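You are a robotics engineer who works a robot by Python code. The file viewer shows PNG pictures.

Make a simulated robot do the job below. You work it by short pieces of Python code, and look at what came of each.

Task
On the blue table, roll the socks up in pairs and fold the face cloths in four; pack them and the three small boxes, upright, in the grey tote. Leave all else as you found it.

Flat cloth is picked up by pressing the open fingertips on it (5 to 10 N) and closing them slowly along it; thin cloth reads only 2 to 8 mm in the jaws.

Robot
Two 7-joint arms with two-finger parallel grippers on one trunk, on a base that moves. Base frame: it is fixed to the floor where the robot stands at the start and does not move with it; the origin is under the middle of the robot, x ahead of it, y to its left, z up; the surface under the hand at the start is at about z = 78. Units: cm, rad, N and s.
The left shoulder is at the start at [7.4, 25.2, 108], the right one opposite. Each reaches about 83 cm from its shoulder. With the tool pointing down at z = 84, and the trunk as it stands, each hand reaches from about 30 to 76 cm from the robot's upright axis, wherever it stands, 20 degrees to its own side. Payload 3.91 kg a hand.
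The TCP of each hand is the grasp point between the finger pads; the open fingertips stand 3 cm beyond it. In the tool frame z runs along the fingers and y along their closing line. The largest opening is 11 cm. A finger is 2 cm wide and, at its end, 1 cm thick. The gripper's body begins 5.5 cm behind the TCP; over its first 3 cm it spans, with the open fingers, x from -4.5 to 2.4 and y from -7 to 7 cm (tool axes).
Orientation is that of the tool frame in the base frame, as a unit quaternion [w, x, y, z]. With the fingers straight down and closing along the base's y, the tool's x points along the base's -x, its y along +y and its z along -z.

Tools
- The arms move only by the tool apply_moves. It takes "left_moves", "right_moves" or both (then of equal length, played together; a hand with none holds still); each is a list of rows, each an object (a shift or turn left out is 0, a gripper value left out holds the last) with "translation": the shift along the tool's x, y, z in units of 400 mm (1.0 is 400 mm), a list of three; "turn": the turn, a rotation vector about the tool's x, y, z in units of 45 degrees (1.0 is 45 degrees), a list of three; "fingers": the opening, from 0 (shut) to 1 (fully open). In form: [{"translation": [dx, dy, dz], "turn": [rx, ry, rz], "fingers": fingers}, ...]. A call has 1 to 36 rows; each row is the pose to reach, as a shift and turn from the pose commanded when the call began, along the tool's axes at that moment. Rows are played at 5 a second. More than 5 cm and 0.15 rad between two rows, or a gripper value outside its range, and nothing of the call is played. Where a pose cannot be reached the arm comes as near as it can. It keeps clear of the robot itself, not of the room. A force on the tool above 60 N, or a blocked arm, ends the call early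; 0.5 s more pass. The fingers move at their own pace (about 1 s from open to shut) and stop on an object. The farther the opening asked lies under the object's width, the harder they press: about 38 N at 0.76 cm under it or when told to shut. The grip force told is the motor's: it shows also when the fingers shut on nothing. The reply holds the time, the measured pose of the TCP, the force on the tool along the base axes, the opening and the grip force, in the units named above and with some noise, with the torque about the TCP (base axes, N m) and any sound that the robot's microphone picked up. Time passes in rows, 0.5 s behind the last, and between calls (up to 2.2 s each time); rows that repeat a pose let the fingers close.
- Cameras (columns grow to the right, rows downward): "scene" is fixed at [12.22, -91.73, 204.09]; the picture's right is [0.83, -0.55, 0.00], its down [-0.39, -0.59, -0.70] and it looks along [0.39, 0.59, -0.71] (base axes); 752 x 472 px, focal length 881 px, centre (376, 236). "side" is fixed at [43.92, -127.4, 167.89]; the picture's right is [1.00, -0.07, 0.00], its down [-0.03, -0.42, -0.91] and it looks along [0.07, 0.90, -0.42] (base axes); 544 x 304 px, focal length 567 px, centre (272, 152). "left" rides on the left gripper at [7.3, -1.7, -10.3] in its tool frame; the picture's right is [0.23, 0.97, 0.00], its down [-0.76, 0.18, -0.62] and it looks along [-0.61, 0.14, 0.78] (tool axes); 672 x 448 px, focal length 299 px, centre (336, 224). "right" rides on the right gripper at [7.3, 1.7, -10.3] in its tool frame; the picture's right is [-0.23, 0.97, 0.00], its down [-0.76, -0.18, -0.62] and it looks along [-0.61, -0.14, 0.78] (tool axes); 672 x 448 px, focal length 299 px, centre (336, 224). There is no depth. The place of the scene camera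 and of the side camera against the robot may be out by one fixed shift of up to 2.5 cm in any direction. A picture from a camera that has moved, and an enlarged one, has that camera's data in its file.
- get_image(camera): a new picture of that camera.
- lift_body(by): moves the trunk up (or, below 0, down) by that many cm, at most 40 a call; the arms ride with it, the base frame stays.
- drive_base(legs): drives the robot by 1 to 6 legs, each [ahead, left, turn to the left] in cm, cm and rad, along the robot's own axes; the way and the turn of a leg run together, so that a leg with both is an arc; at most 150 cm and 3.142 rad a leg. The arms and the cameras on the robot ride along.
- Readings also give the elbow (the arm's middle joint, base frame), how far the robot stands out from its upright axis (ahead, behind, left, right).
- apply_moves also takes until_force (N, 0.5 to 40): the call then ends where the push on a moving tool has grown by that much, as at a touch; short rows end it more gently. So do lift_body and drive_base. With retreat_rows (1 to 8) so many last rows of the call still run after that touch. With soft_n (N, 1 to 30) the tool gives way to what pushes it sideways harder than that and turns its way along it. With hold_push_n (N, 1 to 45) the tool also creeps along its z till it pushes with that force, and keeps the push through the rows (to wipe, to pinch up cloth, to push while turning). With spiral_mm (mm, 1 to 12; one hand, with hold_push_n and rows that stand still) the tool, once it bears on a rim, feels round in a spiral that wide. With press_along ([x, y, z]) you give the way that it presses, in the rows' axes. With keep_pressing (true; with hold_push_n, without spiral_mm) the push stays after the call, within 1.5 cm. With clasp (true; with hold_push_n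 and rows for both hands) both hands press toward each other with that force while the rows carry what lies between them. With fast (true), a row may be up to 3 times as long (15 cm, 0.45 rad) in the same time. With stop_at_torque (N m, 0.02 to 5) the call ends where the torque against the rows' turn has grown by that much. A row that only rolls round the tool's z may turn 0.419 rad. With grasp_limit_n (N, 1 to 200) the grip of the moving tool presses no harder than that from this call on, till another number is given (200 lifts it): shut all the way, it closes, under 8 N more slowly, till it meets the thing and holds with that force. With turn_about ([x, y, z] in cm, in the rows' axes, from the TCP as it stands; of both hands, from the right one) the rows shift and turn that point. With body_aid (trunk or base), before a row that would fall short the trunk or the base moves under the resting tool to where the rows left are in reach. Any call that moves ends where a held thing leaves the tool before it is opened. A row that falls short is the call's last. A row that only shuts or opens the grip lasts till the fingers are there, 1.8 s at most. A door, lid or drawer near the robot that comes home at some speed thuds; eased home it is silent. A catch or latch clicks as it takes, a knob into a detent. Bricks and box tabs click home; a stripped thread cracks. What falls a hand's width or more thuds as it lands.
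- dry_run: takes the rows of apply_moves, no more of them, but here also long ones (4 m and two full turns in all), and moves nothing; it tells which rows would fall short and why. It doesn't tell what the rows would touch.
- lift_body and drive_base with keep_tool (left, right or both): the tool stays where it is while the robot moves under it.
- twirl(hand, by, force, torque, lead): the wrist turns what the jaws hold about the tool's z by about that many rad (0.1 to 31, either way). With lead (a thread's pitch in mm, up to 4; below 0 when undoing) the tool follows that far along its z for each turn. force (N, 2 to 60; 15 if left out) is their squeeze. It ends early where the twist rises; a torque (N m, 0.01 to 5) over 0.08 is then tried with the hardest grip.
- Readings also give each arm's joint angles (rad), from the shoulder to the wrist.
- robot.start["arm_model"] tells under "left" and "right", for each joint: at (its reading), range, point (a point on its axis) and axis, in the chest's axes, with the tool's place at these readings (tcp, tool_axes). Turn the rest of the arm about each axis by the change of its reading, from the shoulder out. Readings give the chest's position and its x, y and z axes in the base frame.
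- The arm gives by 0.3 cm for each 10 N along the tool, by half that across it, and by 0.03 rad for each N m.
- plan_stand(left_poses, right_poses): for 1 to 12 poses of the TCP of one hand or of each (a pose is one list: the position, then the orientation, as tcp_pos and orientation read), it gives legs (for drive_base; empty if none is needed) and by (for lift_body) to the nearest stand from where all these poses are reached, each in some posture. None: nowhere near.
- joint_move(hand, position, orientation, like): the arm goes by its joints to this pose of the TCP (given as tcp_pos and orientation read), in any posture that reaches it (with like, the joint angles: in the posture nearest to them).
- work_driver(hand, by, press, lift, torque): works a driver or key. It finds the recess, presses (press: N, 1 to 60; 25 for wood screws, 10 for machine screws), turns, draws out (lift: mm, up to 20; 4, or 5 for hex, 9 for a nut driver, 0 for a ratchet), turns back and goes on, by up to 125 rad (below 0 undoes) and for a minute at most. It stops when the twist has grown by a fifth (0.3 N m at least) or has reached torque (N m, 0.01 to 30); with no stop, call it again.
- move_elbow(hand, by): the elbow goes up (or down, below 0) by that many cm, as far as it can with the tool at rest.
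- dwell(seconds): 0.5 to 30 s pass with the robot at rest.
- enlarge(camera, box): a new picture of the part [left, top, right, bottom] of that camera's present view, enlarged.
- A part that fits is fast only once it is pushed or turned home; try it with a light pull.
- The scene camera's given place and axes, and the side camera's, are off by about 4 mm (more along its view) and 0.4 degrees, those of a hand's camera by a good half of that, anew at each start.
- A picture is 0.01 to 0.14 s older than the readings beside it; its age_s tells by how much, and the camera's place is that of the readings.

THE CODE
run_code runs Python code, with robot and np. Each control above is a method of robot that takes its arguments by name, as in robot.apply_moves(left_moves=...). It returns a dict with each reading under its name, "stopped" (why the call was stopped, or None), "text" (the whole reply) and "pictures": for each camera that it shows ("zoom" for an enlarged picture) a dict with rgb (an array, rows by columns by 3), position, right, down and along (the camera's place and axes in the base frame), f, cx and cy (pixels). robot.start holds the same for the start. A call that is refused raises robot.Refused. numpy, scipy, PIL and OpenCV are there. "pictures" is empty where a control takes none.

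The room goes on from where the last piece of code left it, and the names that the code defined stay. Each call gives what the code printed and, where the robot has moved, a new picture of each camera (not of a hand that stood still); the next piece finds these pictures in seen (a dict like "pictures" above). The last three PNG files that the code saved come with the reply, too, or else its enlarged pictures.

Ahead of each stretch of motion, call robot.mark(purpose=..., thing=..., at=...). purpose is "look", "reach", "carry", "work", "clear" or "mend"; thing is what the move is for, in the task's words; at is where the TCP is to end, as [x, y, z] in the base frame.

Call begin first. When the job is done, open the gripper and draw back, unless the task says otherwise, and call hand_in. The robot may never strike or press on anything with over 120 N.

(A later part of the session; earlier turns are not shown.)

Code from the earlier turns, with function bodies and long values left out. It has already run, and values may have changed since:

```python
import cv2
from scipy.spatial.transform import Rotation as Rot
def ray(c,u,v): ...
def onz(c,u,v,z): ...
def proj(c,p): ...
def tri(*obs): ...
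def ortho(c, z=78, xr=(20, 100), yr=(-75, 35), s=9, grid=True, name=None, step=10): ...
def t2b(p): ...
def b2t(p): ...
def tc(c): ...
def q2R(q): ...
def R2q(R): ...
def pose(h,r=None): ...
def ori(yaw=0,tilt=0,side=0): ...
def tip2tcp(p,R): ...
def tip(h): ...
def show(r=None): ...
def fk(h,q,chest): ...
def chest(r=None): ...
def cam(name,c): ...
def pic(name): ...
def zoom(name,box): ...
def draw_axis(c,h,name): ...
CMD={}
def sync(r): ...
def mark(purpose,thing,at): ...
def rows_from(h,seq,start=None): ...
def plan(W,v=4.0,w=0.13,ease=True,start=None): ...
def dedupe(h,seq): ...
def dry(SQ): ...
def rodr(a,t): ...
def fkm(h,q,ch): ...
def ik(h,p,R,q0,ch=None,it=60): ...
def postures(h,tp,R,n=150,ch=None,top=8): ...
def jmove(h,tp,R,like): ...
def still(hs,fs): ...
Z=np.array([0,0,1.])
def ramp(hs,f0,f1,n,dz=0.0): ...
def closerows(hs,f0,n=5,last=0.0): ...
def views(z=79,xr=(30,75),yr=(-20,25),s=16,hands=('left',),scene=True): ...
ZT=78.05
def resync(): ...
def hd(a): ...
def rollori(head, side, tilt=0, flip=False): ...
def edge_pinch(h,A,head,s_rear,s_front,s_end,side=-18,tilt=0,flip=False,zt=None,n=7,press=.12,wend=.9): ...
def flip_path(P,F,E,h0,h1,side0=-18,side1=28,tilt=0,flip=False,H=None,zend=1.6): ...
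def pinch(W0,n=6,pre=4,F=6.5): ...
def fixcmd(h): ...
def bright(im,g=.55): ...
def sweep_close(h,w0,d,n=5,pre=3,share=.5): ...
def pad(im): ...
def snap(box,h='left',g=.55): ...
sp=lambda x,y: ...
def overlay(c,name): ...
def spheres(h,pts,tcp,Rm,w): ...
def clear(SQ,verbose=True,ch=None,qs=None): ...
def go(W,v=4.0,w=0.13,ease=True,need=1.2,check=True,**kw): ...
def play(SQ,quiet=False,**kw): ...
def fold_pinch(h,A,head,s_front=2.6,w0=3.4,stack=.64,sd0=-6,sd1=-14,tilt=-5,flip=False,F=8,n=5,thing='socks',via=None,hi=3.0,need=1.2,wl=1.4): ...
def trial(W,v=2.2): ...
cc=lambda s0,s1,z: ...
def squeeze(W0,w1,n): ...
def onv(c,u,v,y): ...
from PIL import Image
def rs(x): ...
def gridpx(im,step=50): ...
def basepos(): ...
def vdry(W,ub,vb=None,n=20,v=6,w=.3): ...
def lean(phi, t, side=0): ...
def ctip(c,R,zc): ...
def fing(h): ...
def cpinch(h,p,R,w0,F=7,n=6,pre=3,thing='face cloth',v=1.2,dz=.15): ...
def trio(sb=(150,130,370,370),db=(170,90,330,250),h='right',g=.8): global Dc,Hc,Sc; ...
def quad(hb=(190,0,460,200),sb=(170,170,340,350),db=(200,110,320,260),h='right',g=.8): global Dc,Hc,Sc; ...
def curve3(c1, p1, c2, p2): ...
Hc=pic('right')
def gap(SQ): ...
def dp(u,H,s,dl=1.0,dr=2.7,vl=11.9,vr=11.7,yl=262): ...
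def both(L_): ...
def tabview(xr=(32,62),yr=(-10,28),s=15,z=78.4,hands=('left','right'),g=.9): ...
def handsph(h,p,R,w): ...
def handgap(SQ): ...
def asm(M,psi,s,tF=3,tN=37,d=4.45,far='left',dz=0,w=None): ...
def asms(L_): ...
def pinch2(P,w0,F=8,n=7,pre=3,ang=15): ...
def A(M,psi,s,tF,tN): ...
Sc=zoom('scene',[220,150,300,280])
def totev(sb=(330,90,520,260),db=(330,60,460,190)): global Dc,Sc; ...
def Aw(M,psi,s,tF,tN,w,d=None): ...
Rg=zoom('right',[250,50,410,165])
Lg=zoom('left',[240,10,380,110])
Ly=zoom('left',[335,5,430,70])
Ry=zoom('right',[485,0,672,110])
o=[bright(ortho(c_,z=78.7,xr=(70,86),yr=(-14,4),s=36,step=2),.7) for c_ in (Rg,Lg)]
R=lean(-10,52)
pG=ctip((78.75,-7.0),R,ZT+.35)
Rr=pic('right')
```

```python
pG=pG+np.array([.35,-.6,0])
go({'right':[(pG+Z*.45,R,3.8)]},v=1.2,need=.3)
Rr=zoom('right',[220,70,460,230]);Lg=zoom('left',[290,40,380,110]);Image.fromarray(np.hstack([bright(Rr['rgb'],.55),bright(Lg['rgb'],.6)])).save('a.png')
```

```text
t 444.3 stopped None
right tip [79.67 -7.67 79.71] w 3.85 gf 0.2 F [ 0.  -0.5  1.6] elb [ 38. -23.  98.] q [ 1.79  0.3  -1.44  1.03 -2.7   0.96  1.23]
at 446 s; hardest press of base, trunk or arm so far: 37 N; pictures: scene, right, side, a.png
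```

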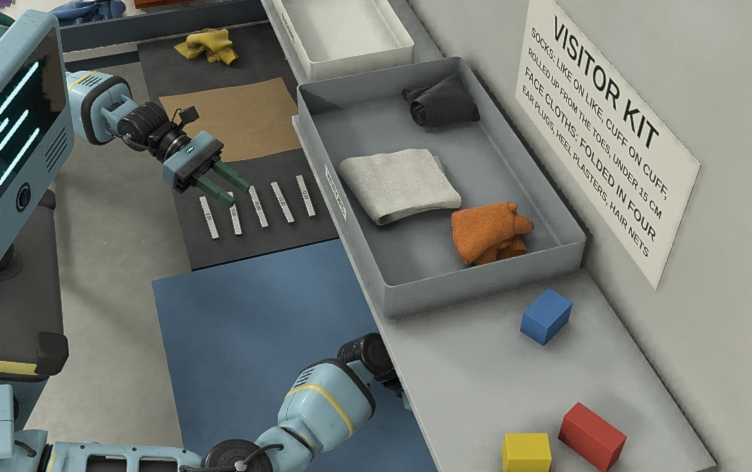

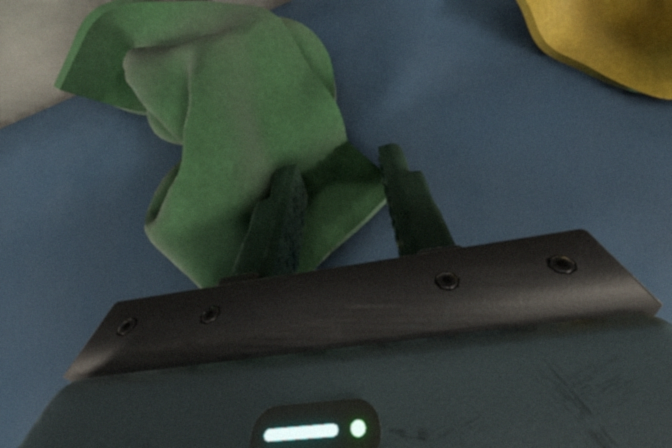

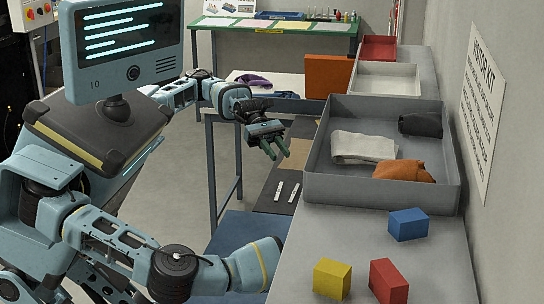

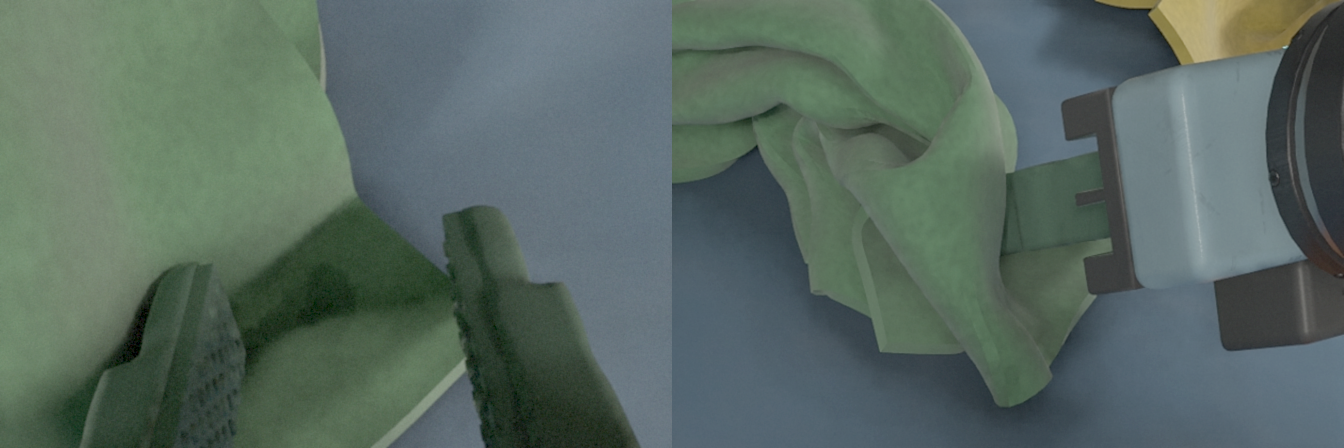

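```python
h='right';mark('work','face cloth',CMD[h][0])
seq=[(CMD[h][0],CMD[h][1],None)]*3+closerows([h],3.8,6)[h];seq+=[seq[-2]]
r=play({h:seq},hold_push_n=6.5,press_along=CMD[h][1].inv().apply([0,0,-1]).tolist());fixcmd(h)
Rr=zoom('right',[220,70,460,230]);Lg=zoom('left',[290,40,380,110]);Image.fromarray(np.hstack([bright(Rr['rgb'],.55),bright(Lg['rgb'],.6)])).save('a.png')
```

```text
t 450.4 stopped None
right tip [79.65 -7.64 79.01] w 0.42 gf 25.9 F [ 0.3 -0.4  5.7] elb [ 38. -23.  97.] q [ 1.78  0.29 -1.44  1.02 -2.72  0.95  1.24]
at 450 s; hardest press of base, trunk or arm so far: 37 N; pictures: scene, right, side, a.png
```

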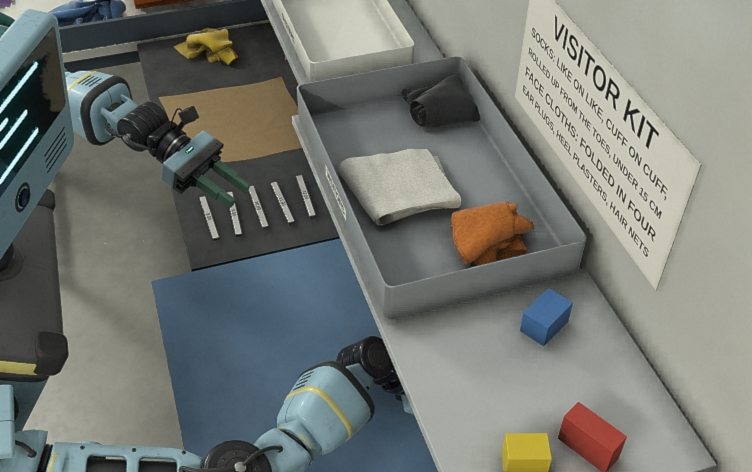

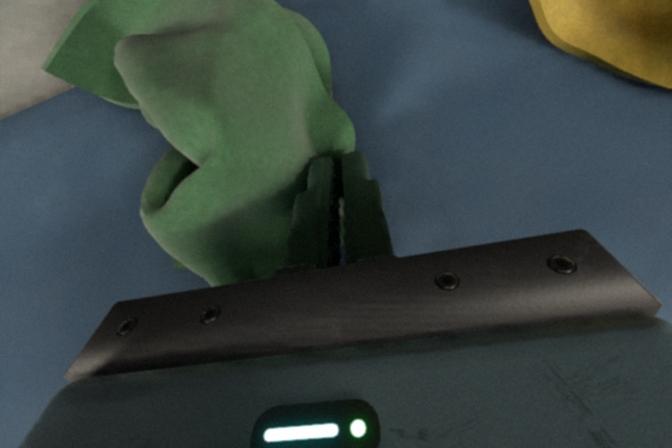

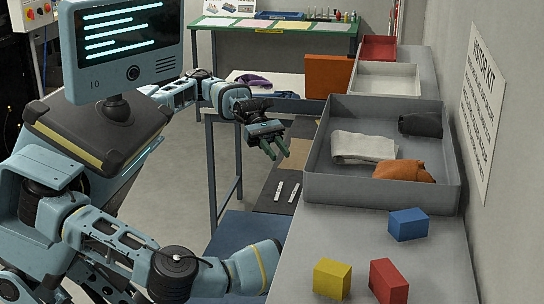

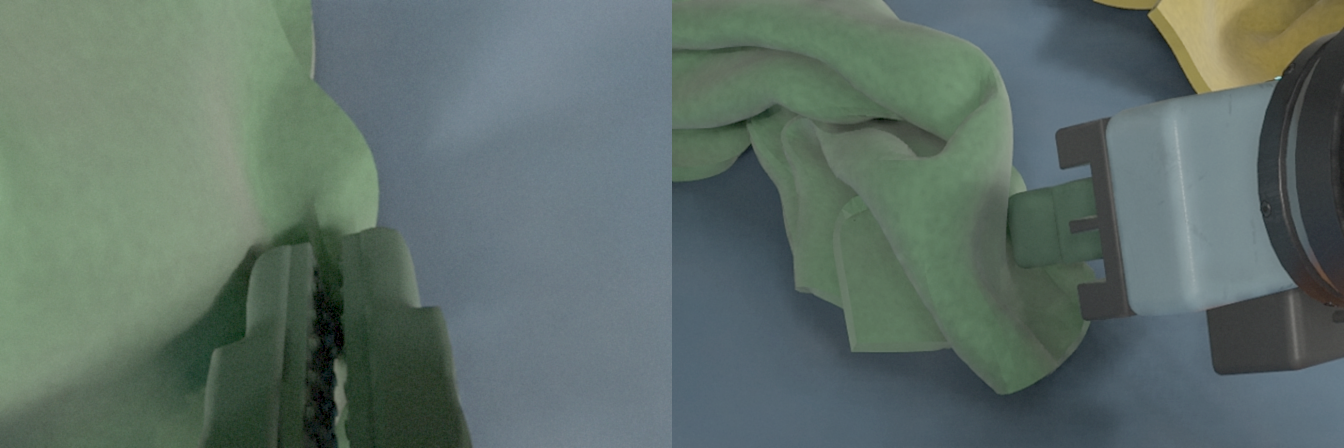

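```python
R=CMD['right'][1]
W={'right':[((78,-7,83),R,None),((62,-3,89),lean(15,56),None),((51.5,1,101),lean(45,54),None),((48,3,119),lean(75,48),None)],
   'left':[((50,30,101),lean(-52,73),3.4),((49.5,30,101.5),lean(-60,76),3.4),((49,29,102.5),lean(-68,80),3.4),((48.5,28,103),lean(-74,82),3.4)]}
SQ=plan(W,3.6);clear(SQ);dry(SQ);print(handgap(SQ).min())
mark('carry','face cloth',tip2tcp(np.array((48,3,119.)),lean(75,48)))
go(W,v=3.6,need=2)
```

```text
clearance (4.4, 'right', 0, 'body', 'table', [69.0, -8.0, 82.0]) end q [ 2.4   0.72 -1.13  1.77 -1.1   1.29 -0.09]
  clearance (8.7, 'left', 15, 'body', 'shelf', [53.0, 38.0, 107.0]) end q [ 1.84  1.35 -1.31  2.05 -0.33  0.61 -1.34]
17 rows: every row is in reach
25.1
t 455.0 stopped None
right tip [ 48.09   2.91 118.72] w 0.38 gf 24.9 F [-0.1 -0.2 -0.5] elb [ 32. -36. 116.] q [ 2.39  0.72 -1.11  1.78 -1.12  1.3  -0.09]
left tip [ 48.54  28.   103.02] w 3.25 gf 0.1 F [ 0.9 -0.9 -0.8] elb [ 17.  66. 106.] q [ 1.9   1.35 -1.38  2.06 -0.31  0.6  -1.36]
at 455 s; hardest press of base, trunk or arm so far: 37 N; pictures: scene, right, left, side
```

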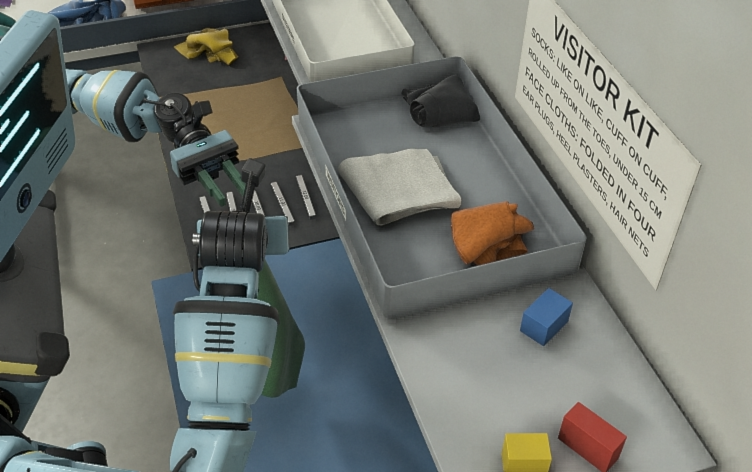

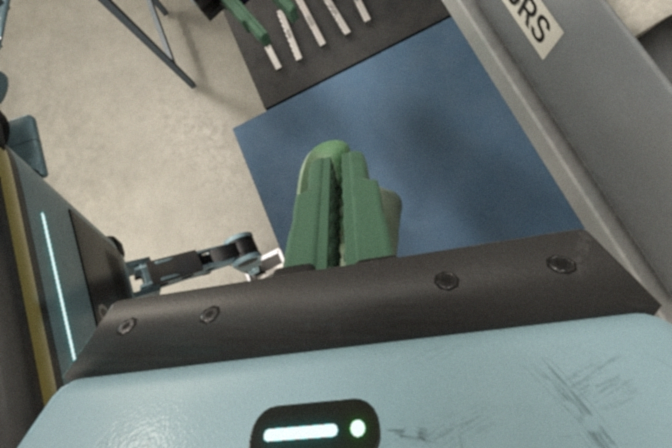

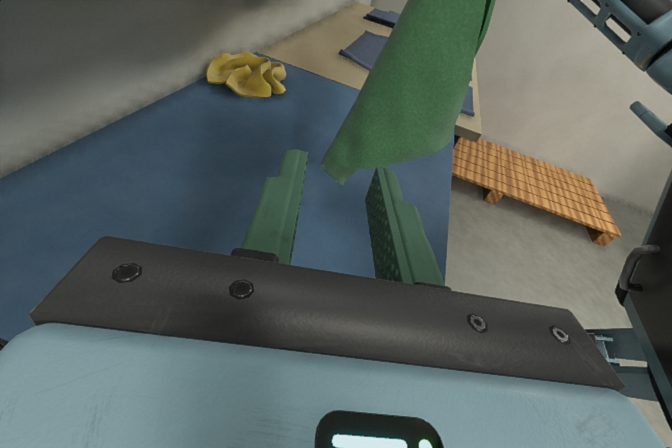

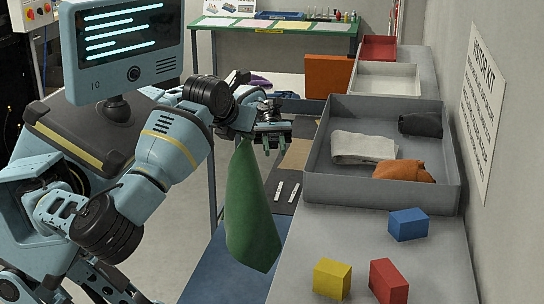

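```python
r=robot.dwell(seconds=2);sync(r)
quad(hb=(210,0,480,200),sb=(180,200,350,400),db=(200,120,320,290),h='left',g=.7)
```

```text
at 460 s; hardest press of base, trunk or arm so far: 37 N; pictures: scene, side, a.png, b.png, c.png
```

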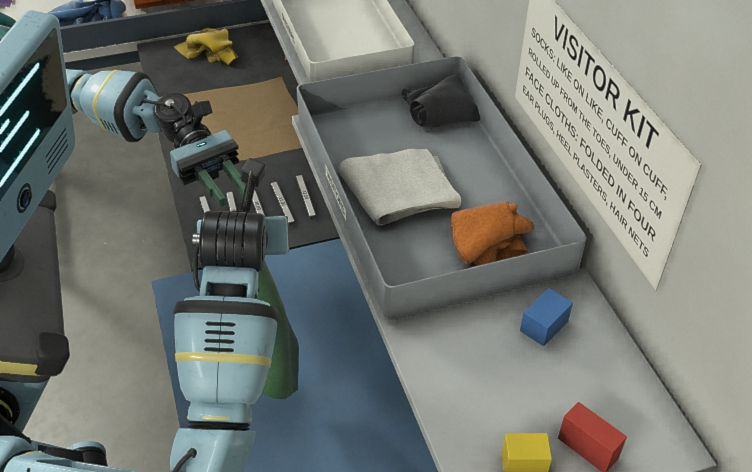

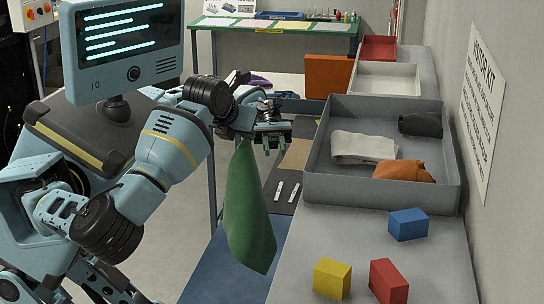

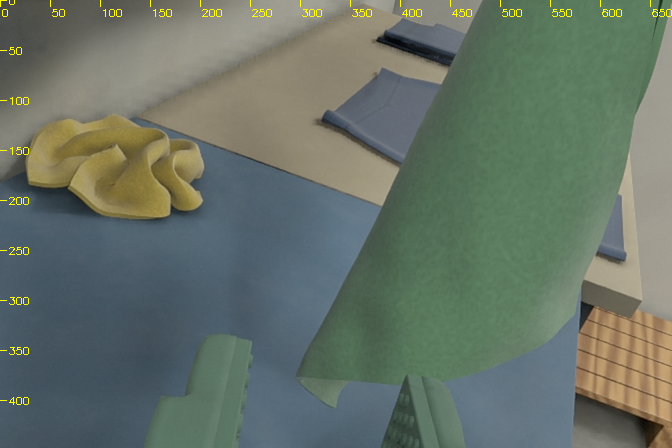

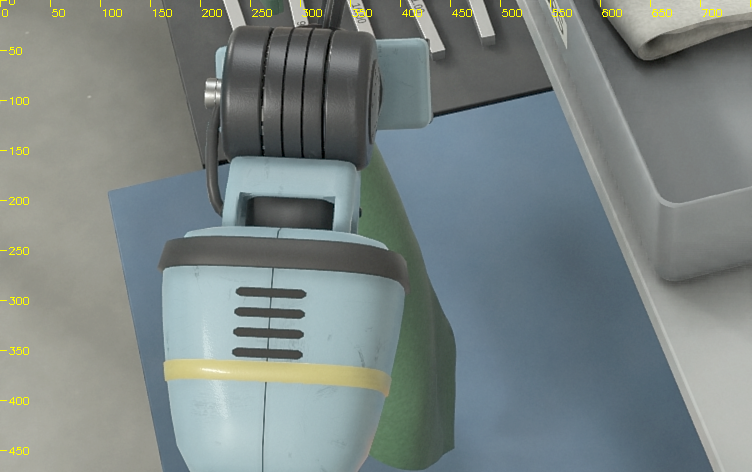

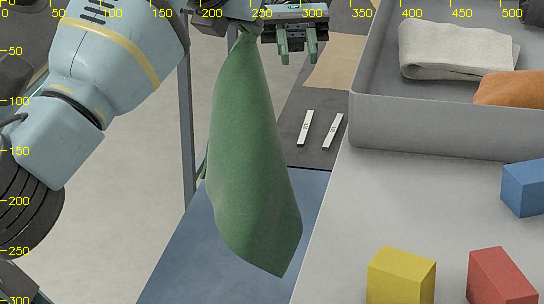

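```python
L=zoom('left',[390,0,560,160]);Dc=zoom('side',[205,130,290,280]);Rz=zoom('right',[260,120,430,280])
Image.fromarray(np.hstack([gridpx(bright(L['rgb'],.6)),gridpx(bright(Rz['rgb'],.6))])).save('a.png')
D1=zoom('side',[210,130,280,200]);D2=zoom('side',[210,195,280,280])
Image.fromarray(np.hstack([gridpx(bright(D1['rgb'],.6)),gridpx(bright(D2['rgb'],.6))])).save('c.png')
```

```text
at 460 s; hardest press of base, trunk or arm so far: 37 N; pictures: a.png, c.png
```

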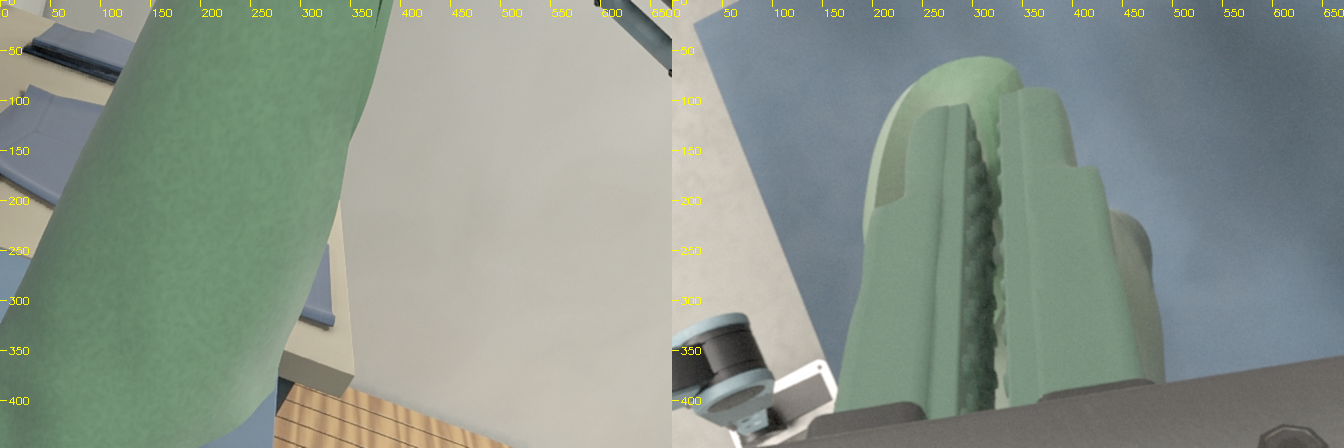

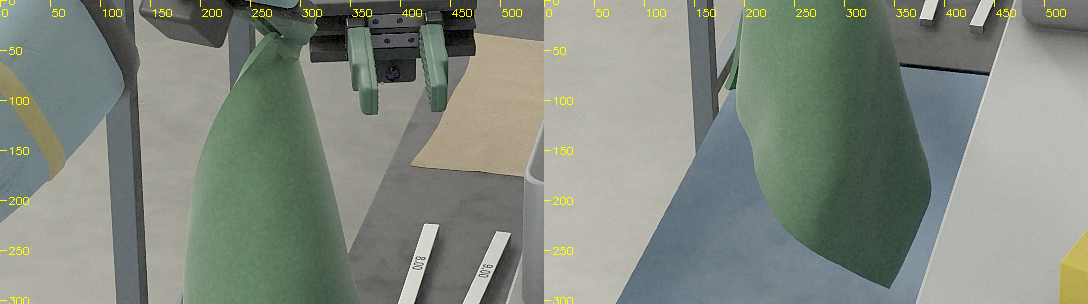

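```python
W={'right':[((48.5,4,119),lean(30,42),None),((49,5,119),lean(-12,38),None)]}
SQ=plan(W,3,.11);clear(SQ);print(handgap(SQ).min())
mark('carry','face cloth',tip2tcp(*W['right'][-1][:2]))
go(W,v=3,w=.11)
r=robot.dwell(seconds=2.5);sync(r)
quad(hb=(230,0,500,200),sb=(170,180,350,400),db=(200,120,320,290),h='left',g=.65)
```

```text
clearance (10.7, 'right', 0, 'body', 'toteF', [52.0, -7.0, 123.0]) end q [ 2.87  0.28 -1.53  1.69 -1.49  1.75  1.58]
25.6
t 464.0 stopped None
right tip [ 48.99   5.01 118.96] w 0.38 gf 25.1 F [ 0.4 -0.2 -0.1] elb [ 32. -22. 129.] q [ 2.81  0.27 -1.47  1.69 -1.54  1.8   1.58]
at 468 s; hardest press of base, trunk or arm so far: 37 N; pictures: scene, right, side, a.png, b.png, c.png
```

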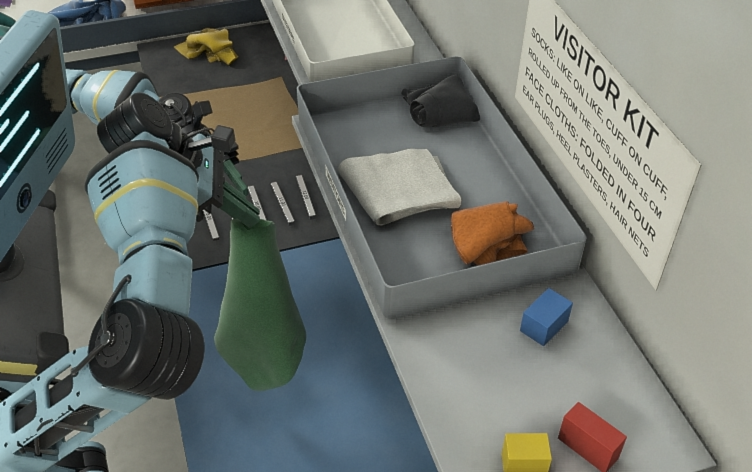

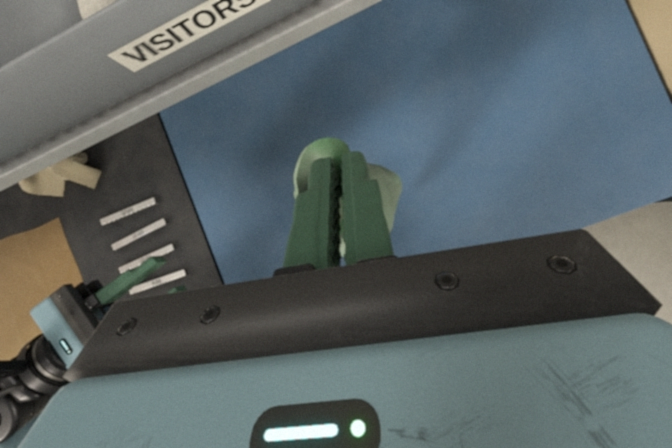

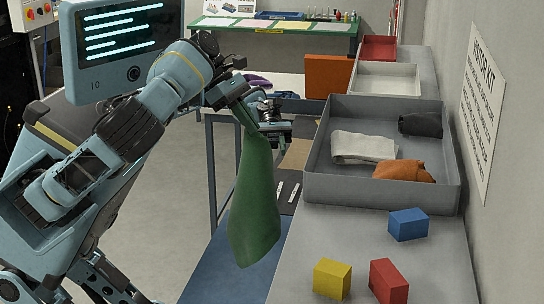

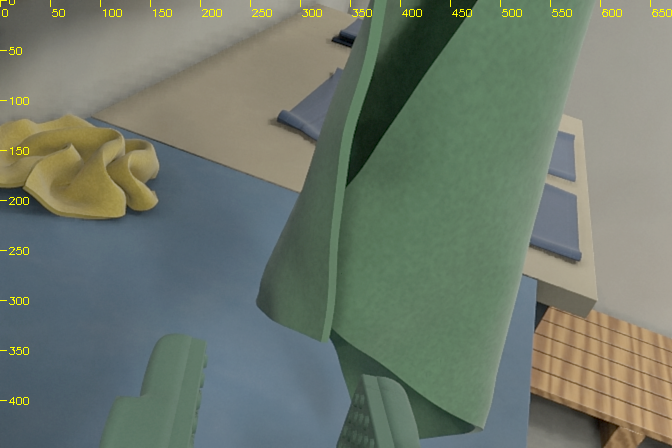

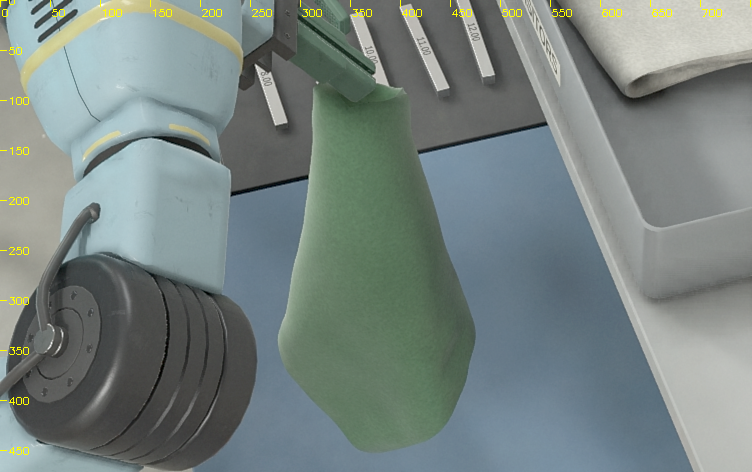

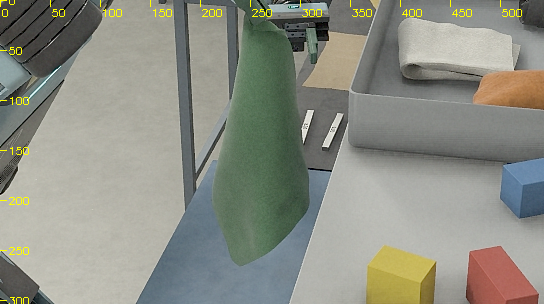

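```python
H1=zoom('left',[300,70,420,170]);Image.fromarray(gridpx(bright(H1['rgb'],.6))).save('b.png')
def onsphere(c,u,v,C,rad):
    o,d=ray(c,u,v);b=(o-C)@d;D=b*b-((o-C)@(o-C)-rad*rad)
    return (o+d*(-b-np.sqrt(max(D,0)))).round(1),(o+d*(-b+np.sqrt(max(D,0)))).round(1),round(float(np.linalg.norm(o-d*b-C)),1)
for rad in (23,24,25,26): print(rad,onsphere(Hc,326,340,tip('right'),rad))
print(Hc['position'],[onz(Hc,326,340,z).round(1) for z in (97,96,95,94,93)])
print('bottom',tri((Sc,365,451),(Dc,241,265)))
```

```text
23 (array([48.6, 17.4, 98.4]), array([48.6, 17.4, 98.4]), 24.1)
24 (array([48.6, 17.4, 98.4]), array([48.6, 17.4, 98.4]), 24.1)
25 (array([ 48.1,  23.2, 101.8]), array([49. , 11.7, 94.9]), 24.1)
26 (array([ 47.9,  25.8, 103.4]), array([49.2,  9.1, 93.3]), 24.1)
[ 46.73756596  40.24630205 112.14      ] [array([48.7, 15.2, 97. ]), array([48.9, 13.6, 96. ]), array([49. , 11.9, 95. ]), array([49.1, 10.2, 94. ]), array([49.3,  8.6, 93. ])]
bottom (array([45.01,  3.29, 82.17]), array([0.16, 0.16]))
at 468 s; hardest press of base, trunk or arm so far: 37 N; pictures: b.png
```

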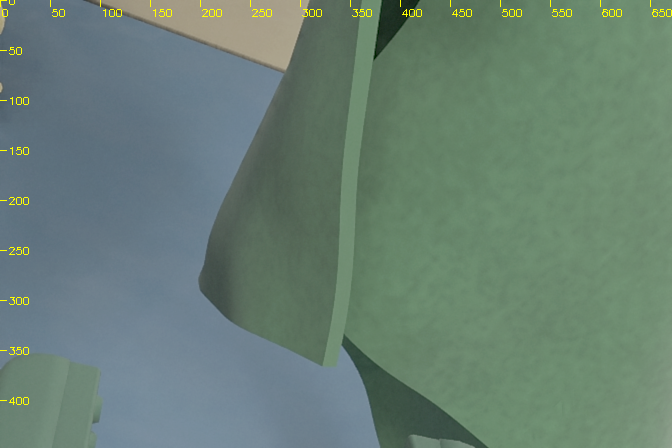

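```python
R1=lean(-66,82);P1=np.array((47.3,16.6,96.9))
mark('reach','face cloth',tip2tcp(np.array((50,10,96)),R1))
go({'left':[(P1,R1,2.8)]},v=3)
H2=zoom('left',[270,90,420,200]);Lf=pic('left');Image.fromarray(np.hstack([gridpx(bright(H2['rgb'],.6)),bright(Lf['rgb'],.6)])).save('b.png')
Rz=zoom('right',[200,120,420,280]);Image.fromarray(gridpx(bright(Rz['rgb'],.6))).save('a.png')
```

```text
t 469.3 stopped None
left tip [47.24 16.58 96.89] w 2.94 gf 0.0 F [ 0.5 -0.8 -0.9] elb [ 24.  63. 105.] q [ 1.99  1.12 -1.7   2.27 -0.59 -0.02 -1.18]
at 469 s; hardest press of base, trunk or arm so far: 37 N; pictures: scene, left, side, b.png, a.png
```

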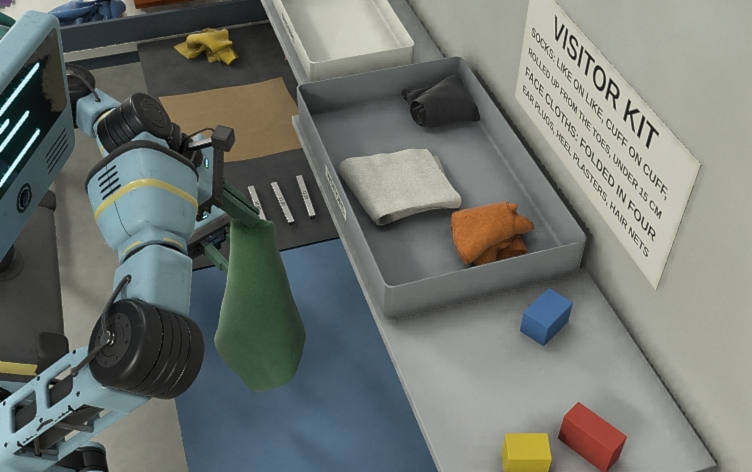

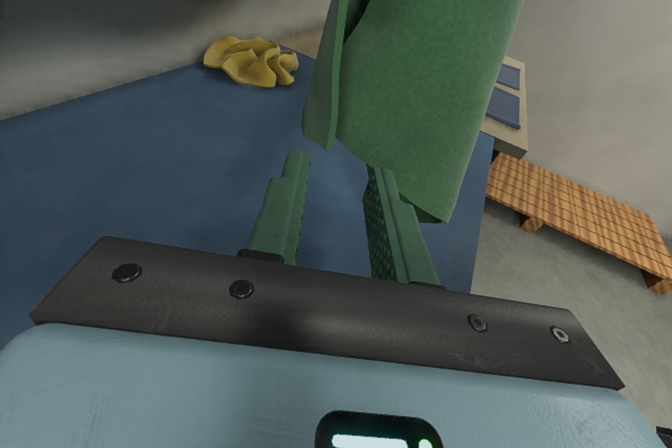

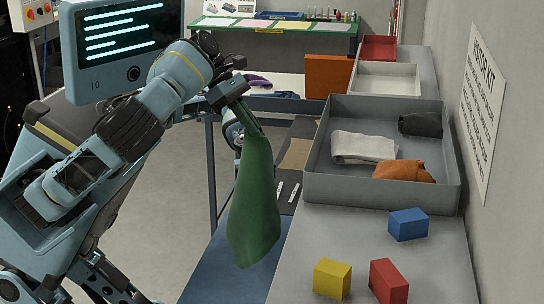

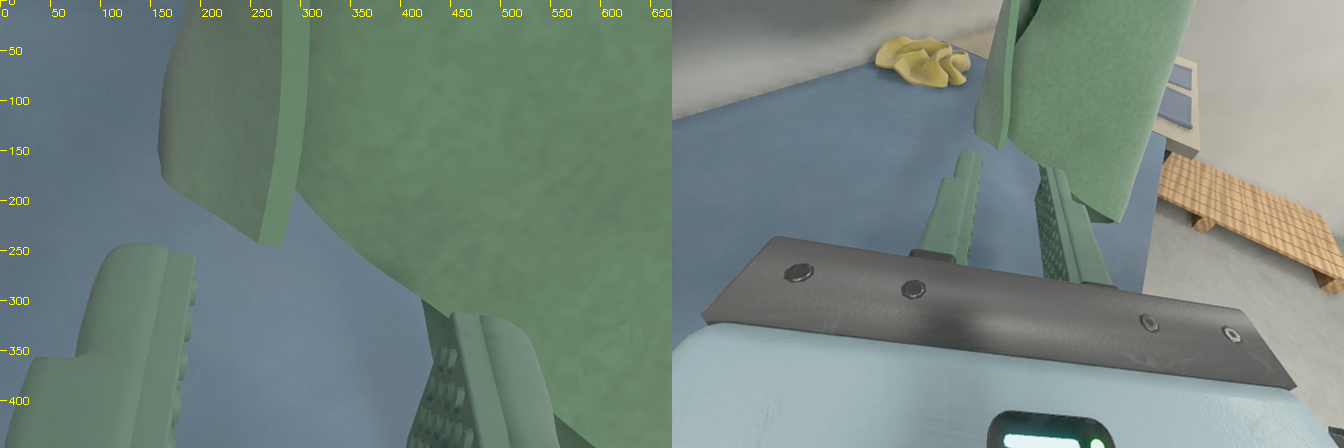

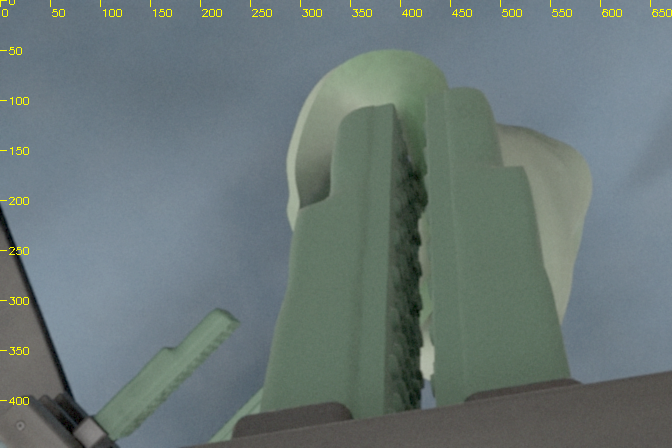

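```python
print('corner',tri((H1,329,365),(H2,270,244)),'depth by hem',.345*H2['f']/25)
E=curve3(H2,[(285,150),(294,60),(294,0)],H1,[(329,365),(343,280),(350,170),(360,60),(368,0)])
E=curve3(H2,[(230,222),(200,203),(165,182)],H1,[(322,365),(270,342),(235,324),(200,290)])
E=curve3(H2,[(300,195),(350,243),(420,296)],H1,[(340,330),(400,385),(450,420),(490,447)])
print('fold bottom',tri((Hc,484,429),(Lf,449,222)))
```

```text
corner (array([49.12, 13.04, 95.65]), array([0.01, 0.01])) depth by hem 16.80426
(285, 150) (array([49.37, 12.71, 97.03]), array([0., 0.])) 26
(294, 60) (array([49.64, 12.47, 98.23]), array([0.01, 0.01])) 49
(294, 0) (array([49.83, 12.52, 99.05]), array([0., 0.])) 64
(230, 222) (array([50.3 , 11.86, 94.91]), array([0., 0.])) 39
(200, 203) (array([51.06, 11.46, 94.73]), array([0., 0.])) 69
(165, 182) (array([51.69, 11.63, 94.92]), array([0., 0.])) 97
(300, 195) (array([49.23, 11.87, 95.93]), array([0.02, 0.02])) 0
(350, 243) (array([48.42, 11.08, 95.05]), array([0., 0.])) 31
(420, 296) (array([47.43,  8.59, 93.1 ]), array([0., 0.])) 67
fold bottom (array([39.03,  6.25, 89.79]), array([0.05, 0.05]))
at 469 s; hardest press of base, trunk or arm so far: 37 N; pictures: none, as the robot has not moved
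```

```python
R2=lean(-55,78);zf=R2.apply([0,0,1]);G=np.array([50.6,11.2,96.65])
go({'left':[(G-zf*3.2,R2,2.2),(G,R2,2.2)]},v=1.8,quiet=True)
mark('work','face cloth',tip2tcp(G,R2))
p,R_=CMD['left']
r=play({'left':[(p+zf*.04,R_,1.2),(p+zf*.08,R_,0),(p+zf*.12,R_,0),(p+zf*.16,R_,0)]})
H2=zoom('left',[270,90,420,200]);Lf=pic('left');Image.fromarray(np.hstack([gridpx(bright(H2['rgb'],.6)),bright(Lf['rgb'],.6)])).save('b.png')
```

```text
t 481.6 stopped None
left tip [50.59 11.08 96.59] w 0.38 gf 3.9 F [ 0.1 -0.6 -0.8] elb [ 32.  57. 111.] q [ 2.31  0.82 -2.03  2.27 -0.28 -0.47 -1.26]
at 482 s; hardest press of base, trunk or arm so far: 37 N; pictures: scene, left, side, b.png
```

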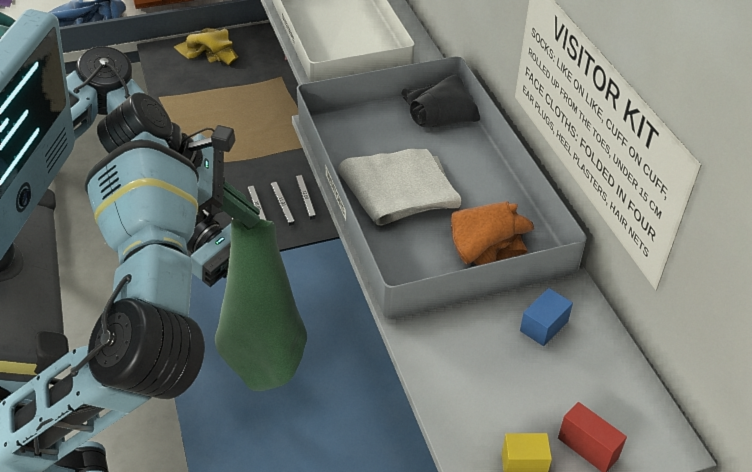

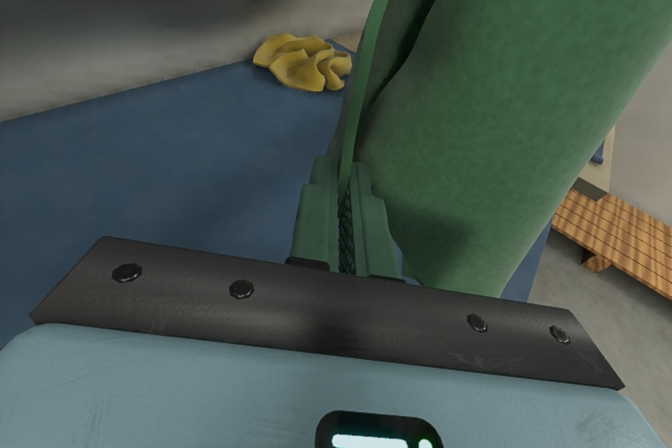

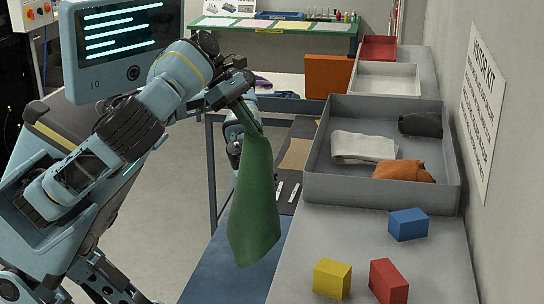

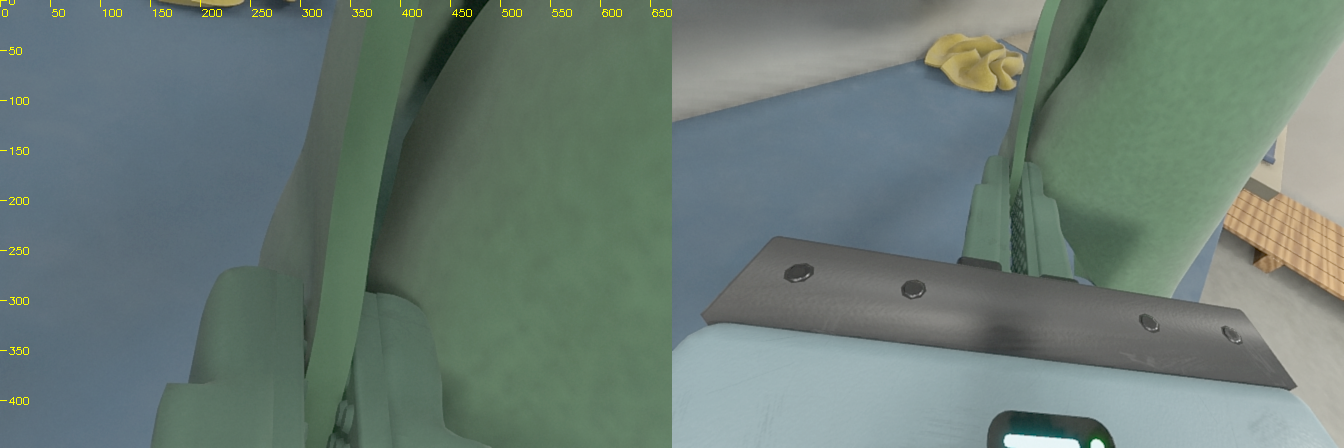

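```python
c=9.7
def dg(u,H,s,phiR=55,tR=25,dl=2.2,dr=3.3,hw=11.9):
    Rl=Rot.from_euler('y',-s,degrees=True)*lean(-90,10);Rr_=Rot.from_euler('y',-s*.6,degrees=True)*lean(phiR,tR)
    return ((u,c+hw,ZT+H-dl),Rl,None),((u,c-hw,ZT+H-dr),Rr_,None)
a,b=dg(50,32.5,18);print(a[1].apply([0,0,1]),b[1].apply([0,0,1]))
W={'left':[((50,15.5,98.5),lean(-63,62),None),((49.5,20,103),lean(-76,38),None),a],
   'right':[((49,3,117),lean(10,35),None),((49.5,0,112.5),lean(33,30),None),b]}
SQ=plan(W,3.4,.13);clear(SQ);dry(SQ);print(gap(SQ),handgap(SQ).min())
```

```text
[ 0.30432233 -0.17364818 -0.93660783] [ 0.40793538  0.34618861 -0.84483263]
  no ik left 4
  no ik left 5
  no ik left 6
  clearance (5.7, 'left', 7, 'body', 'shelf', [55.0, 25.0, 112.0]) end q [ 2.97  0.62 -1.99  1.86 -1.1   1.22 -0.47]
  clearance (9.0, 'right', 12, 'body', 'toteF', [53.0, -7.0, 117.0]) end q [ 2.4   0.78 -1.33  2.02 -1.5   1.4   0.3 ]
13 rows: every row is in reach
[23.1 22.8 22.5 22.2 22.  22.  22.1 22.2 22.4 22.8 23.3 23.7 23.8] 13.9
at 482 s; hardest press of base, trunk or arm so far: 37 N; pictures: scene, side
```

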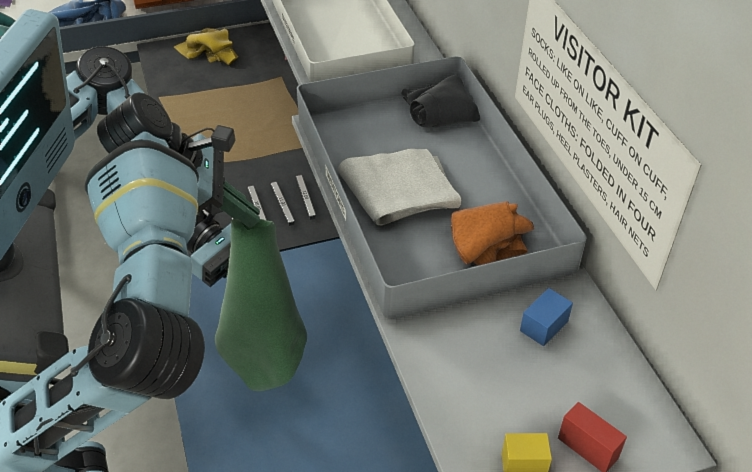

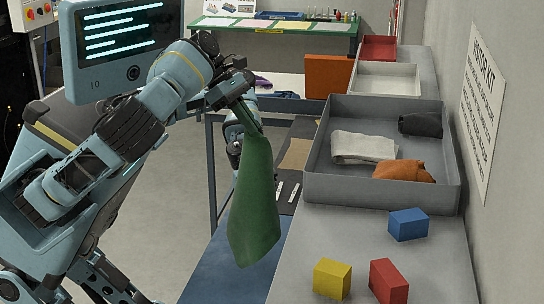

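```python
W={'left':[((50,15.5,99.2),lean(-63,62),None),((49.5,20,104.5),lean(-76,38),None),a],
   'right':[((49,3,117.7),lean(10,35),None),((49.5,0,113.7),lean(33,30),None),b]}
mark('work','face cloth',tip2tcp(np.array(a[0]),a[1]))
go(W,v=3.2,w=.12)
Sc=zoom('scene',[170,170,350,430]);Dc=zoom('side',[200,110,320,290])
Image.fromarray(gridpx(bright(Sc['rgb'],.7))).save('b.png');Image.fromarray(gridpx(bright(Dc['rgb'],.7))).save('c.png')
```

```text
no ik left 4
  no ik left 5
  no ik left 6
t 485.9 stopped None
left tip [ 49.99  21.57 108.25] w 0.28 gf 37.8 F [-0.8 -2.7 -0.2] elb [ 29.  53. 125.] q [ 2.79  0.66 -1.76  1.86 -1.22  1.37 -0.41]
right tip [ 50.01  -2.2  107.23] w 0.38 gf 25.1 F [-0.   2.7 -0.1] elb [ 31. -37. 115.] q [ 2.38  0.78 -1.31  2.02 -1.5   1.41  0.3 ]
at 487 s; hardest press of base, trunk or arm so far: 37 N; pictures: scene, right, left, side, b.png, c.png
```

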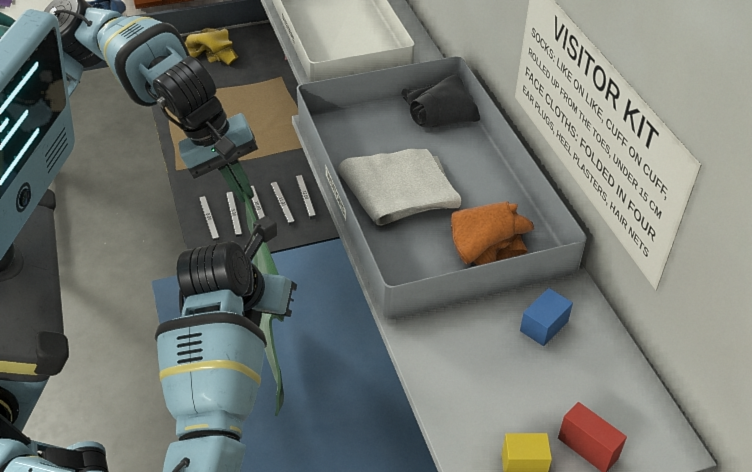

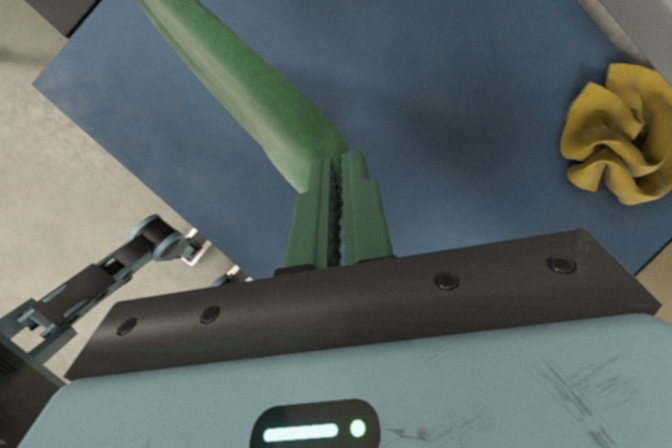

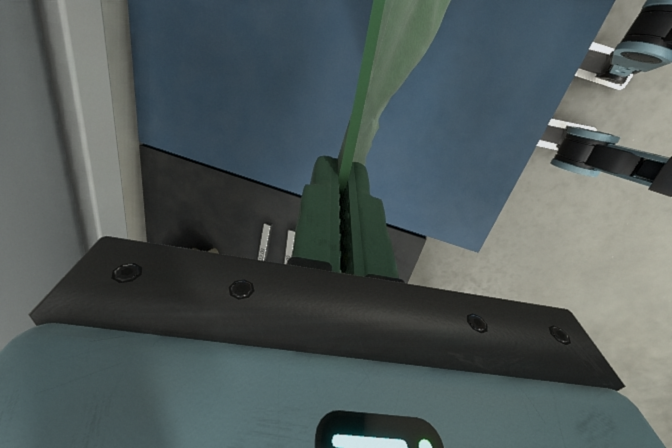

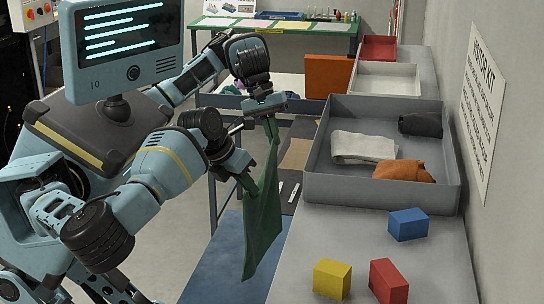

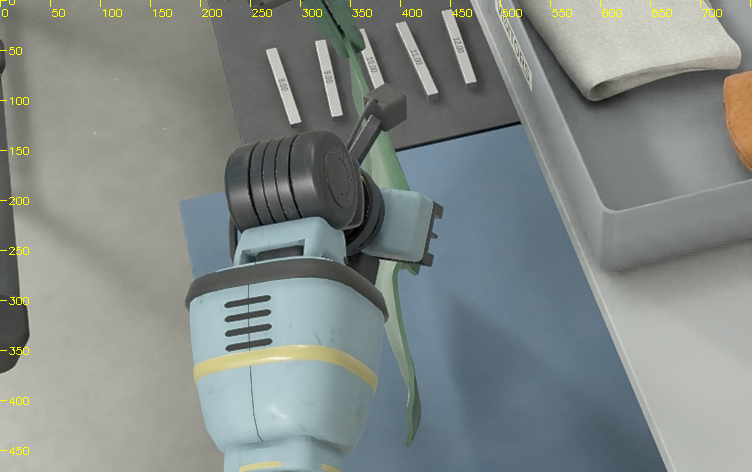

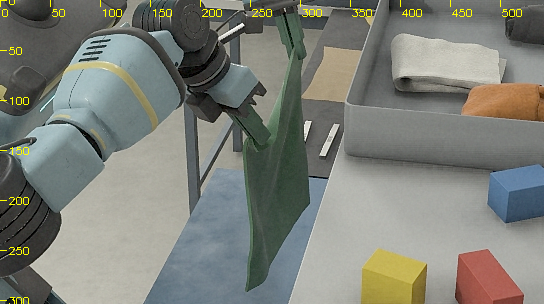

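```python
Sc=zoom('scene',[240,330,320,430]);Dc=zoom('side',[230,200,300,290])
Image.fromarray(np.hstack([gridpx(bright(Sc['rgb'],.7)),cv2.resize(gridpx(bright(Dc['rgb'],.7)),(844,472))])).save('c.png')
S0=zoom('scene',[170,170,350,430]);D0=zoom('side',[200,110,320,290])
print(tri((S0,410,446),(D0,247,291)))
o,d=ray(D0,308,205);print([(o+d*(vv-o[1])/d[1]).round(1) for vv in (22,23.5)])
def dg2(u,H,s,**k): return dg(u,H,s,hw=11.6,**k)
W=both([dg2(54,29.3,21),dg2(52.5,26.5,18),dg2(47,22.7,12),dg2(41.5,18,5),dg2(39,15,0)])
SQ=plan(W,1.7);clear(SQ);dry(SQ)
```

```text
(array([47.51, -3.79, 83.67]), array([0.11, 0.11]))
[array([51.4, 22. , 82. ]), array([51.1, 23.5, 81. ])]
  clearance (3.9, 'left', 4, 'body', 'shelf', [57.0, 25.0, 113.0]) end q [ 2.57  0.72 -1.91  2.23 -1.29  1.17 -0.16]
  clearance (4.3, 'right', 3, 'body', 'shelf', [57.0, -7.0, 113.0]) end q [ 2.11  0.9  -1.49  2.44 -1.76  1.26  0.61]
17 rows: every row is in reach
at 487 s; hardest press of base, trunk or arm so far: 37 N; pictures: scene, side, c.png
```

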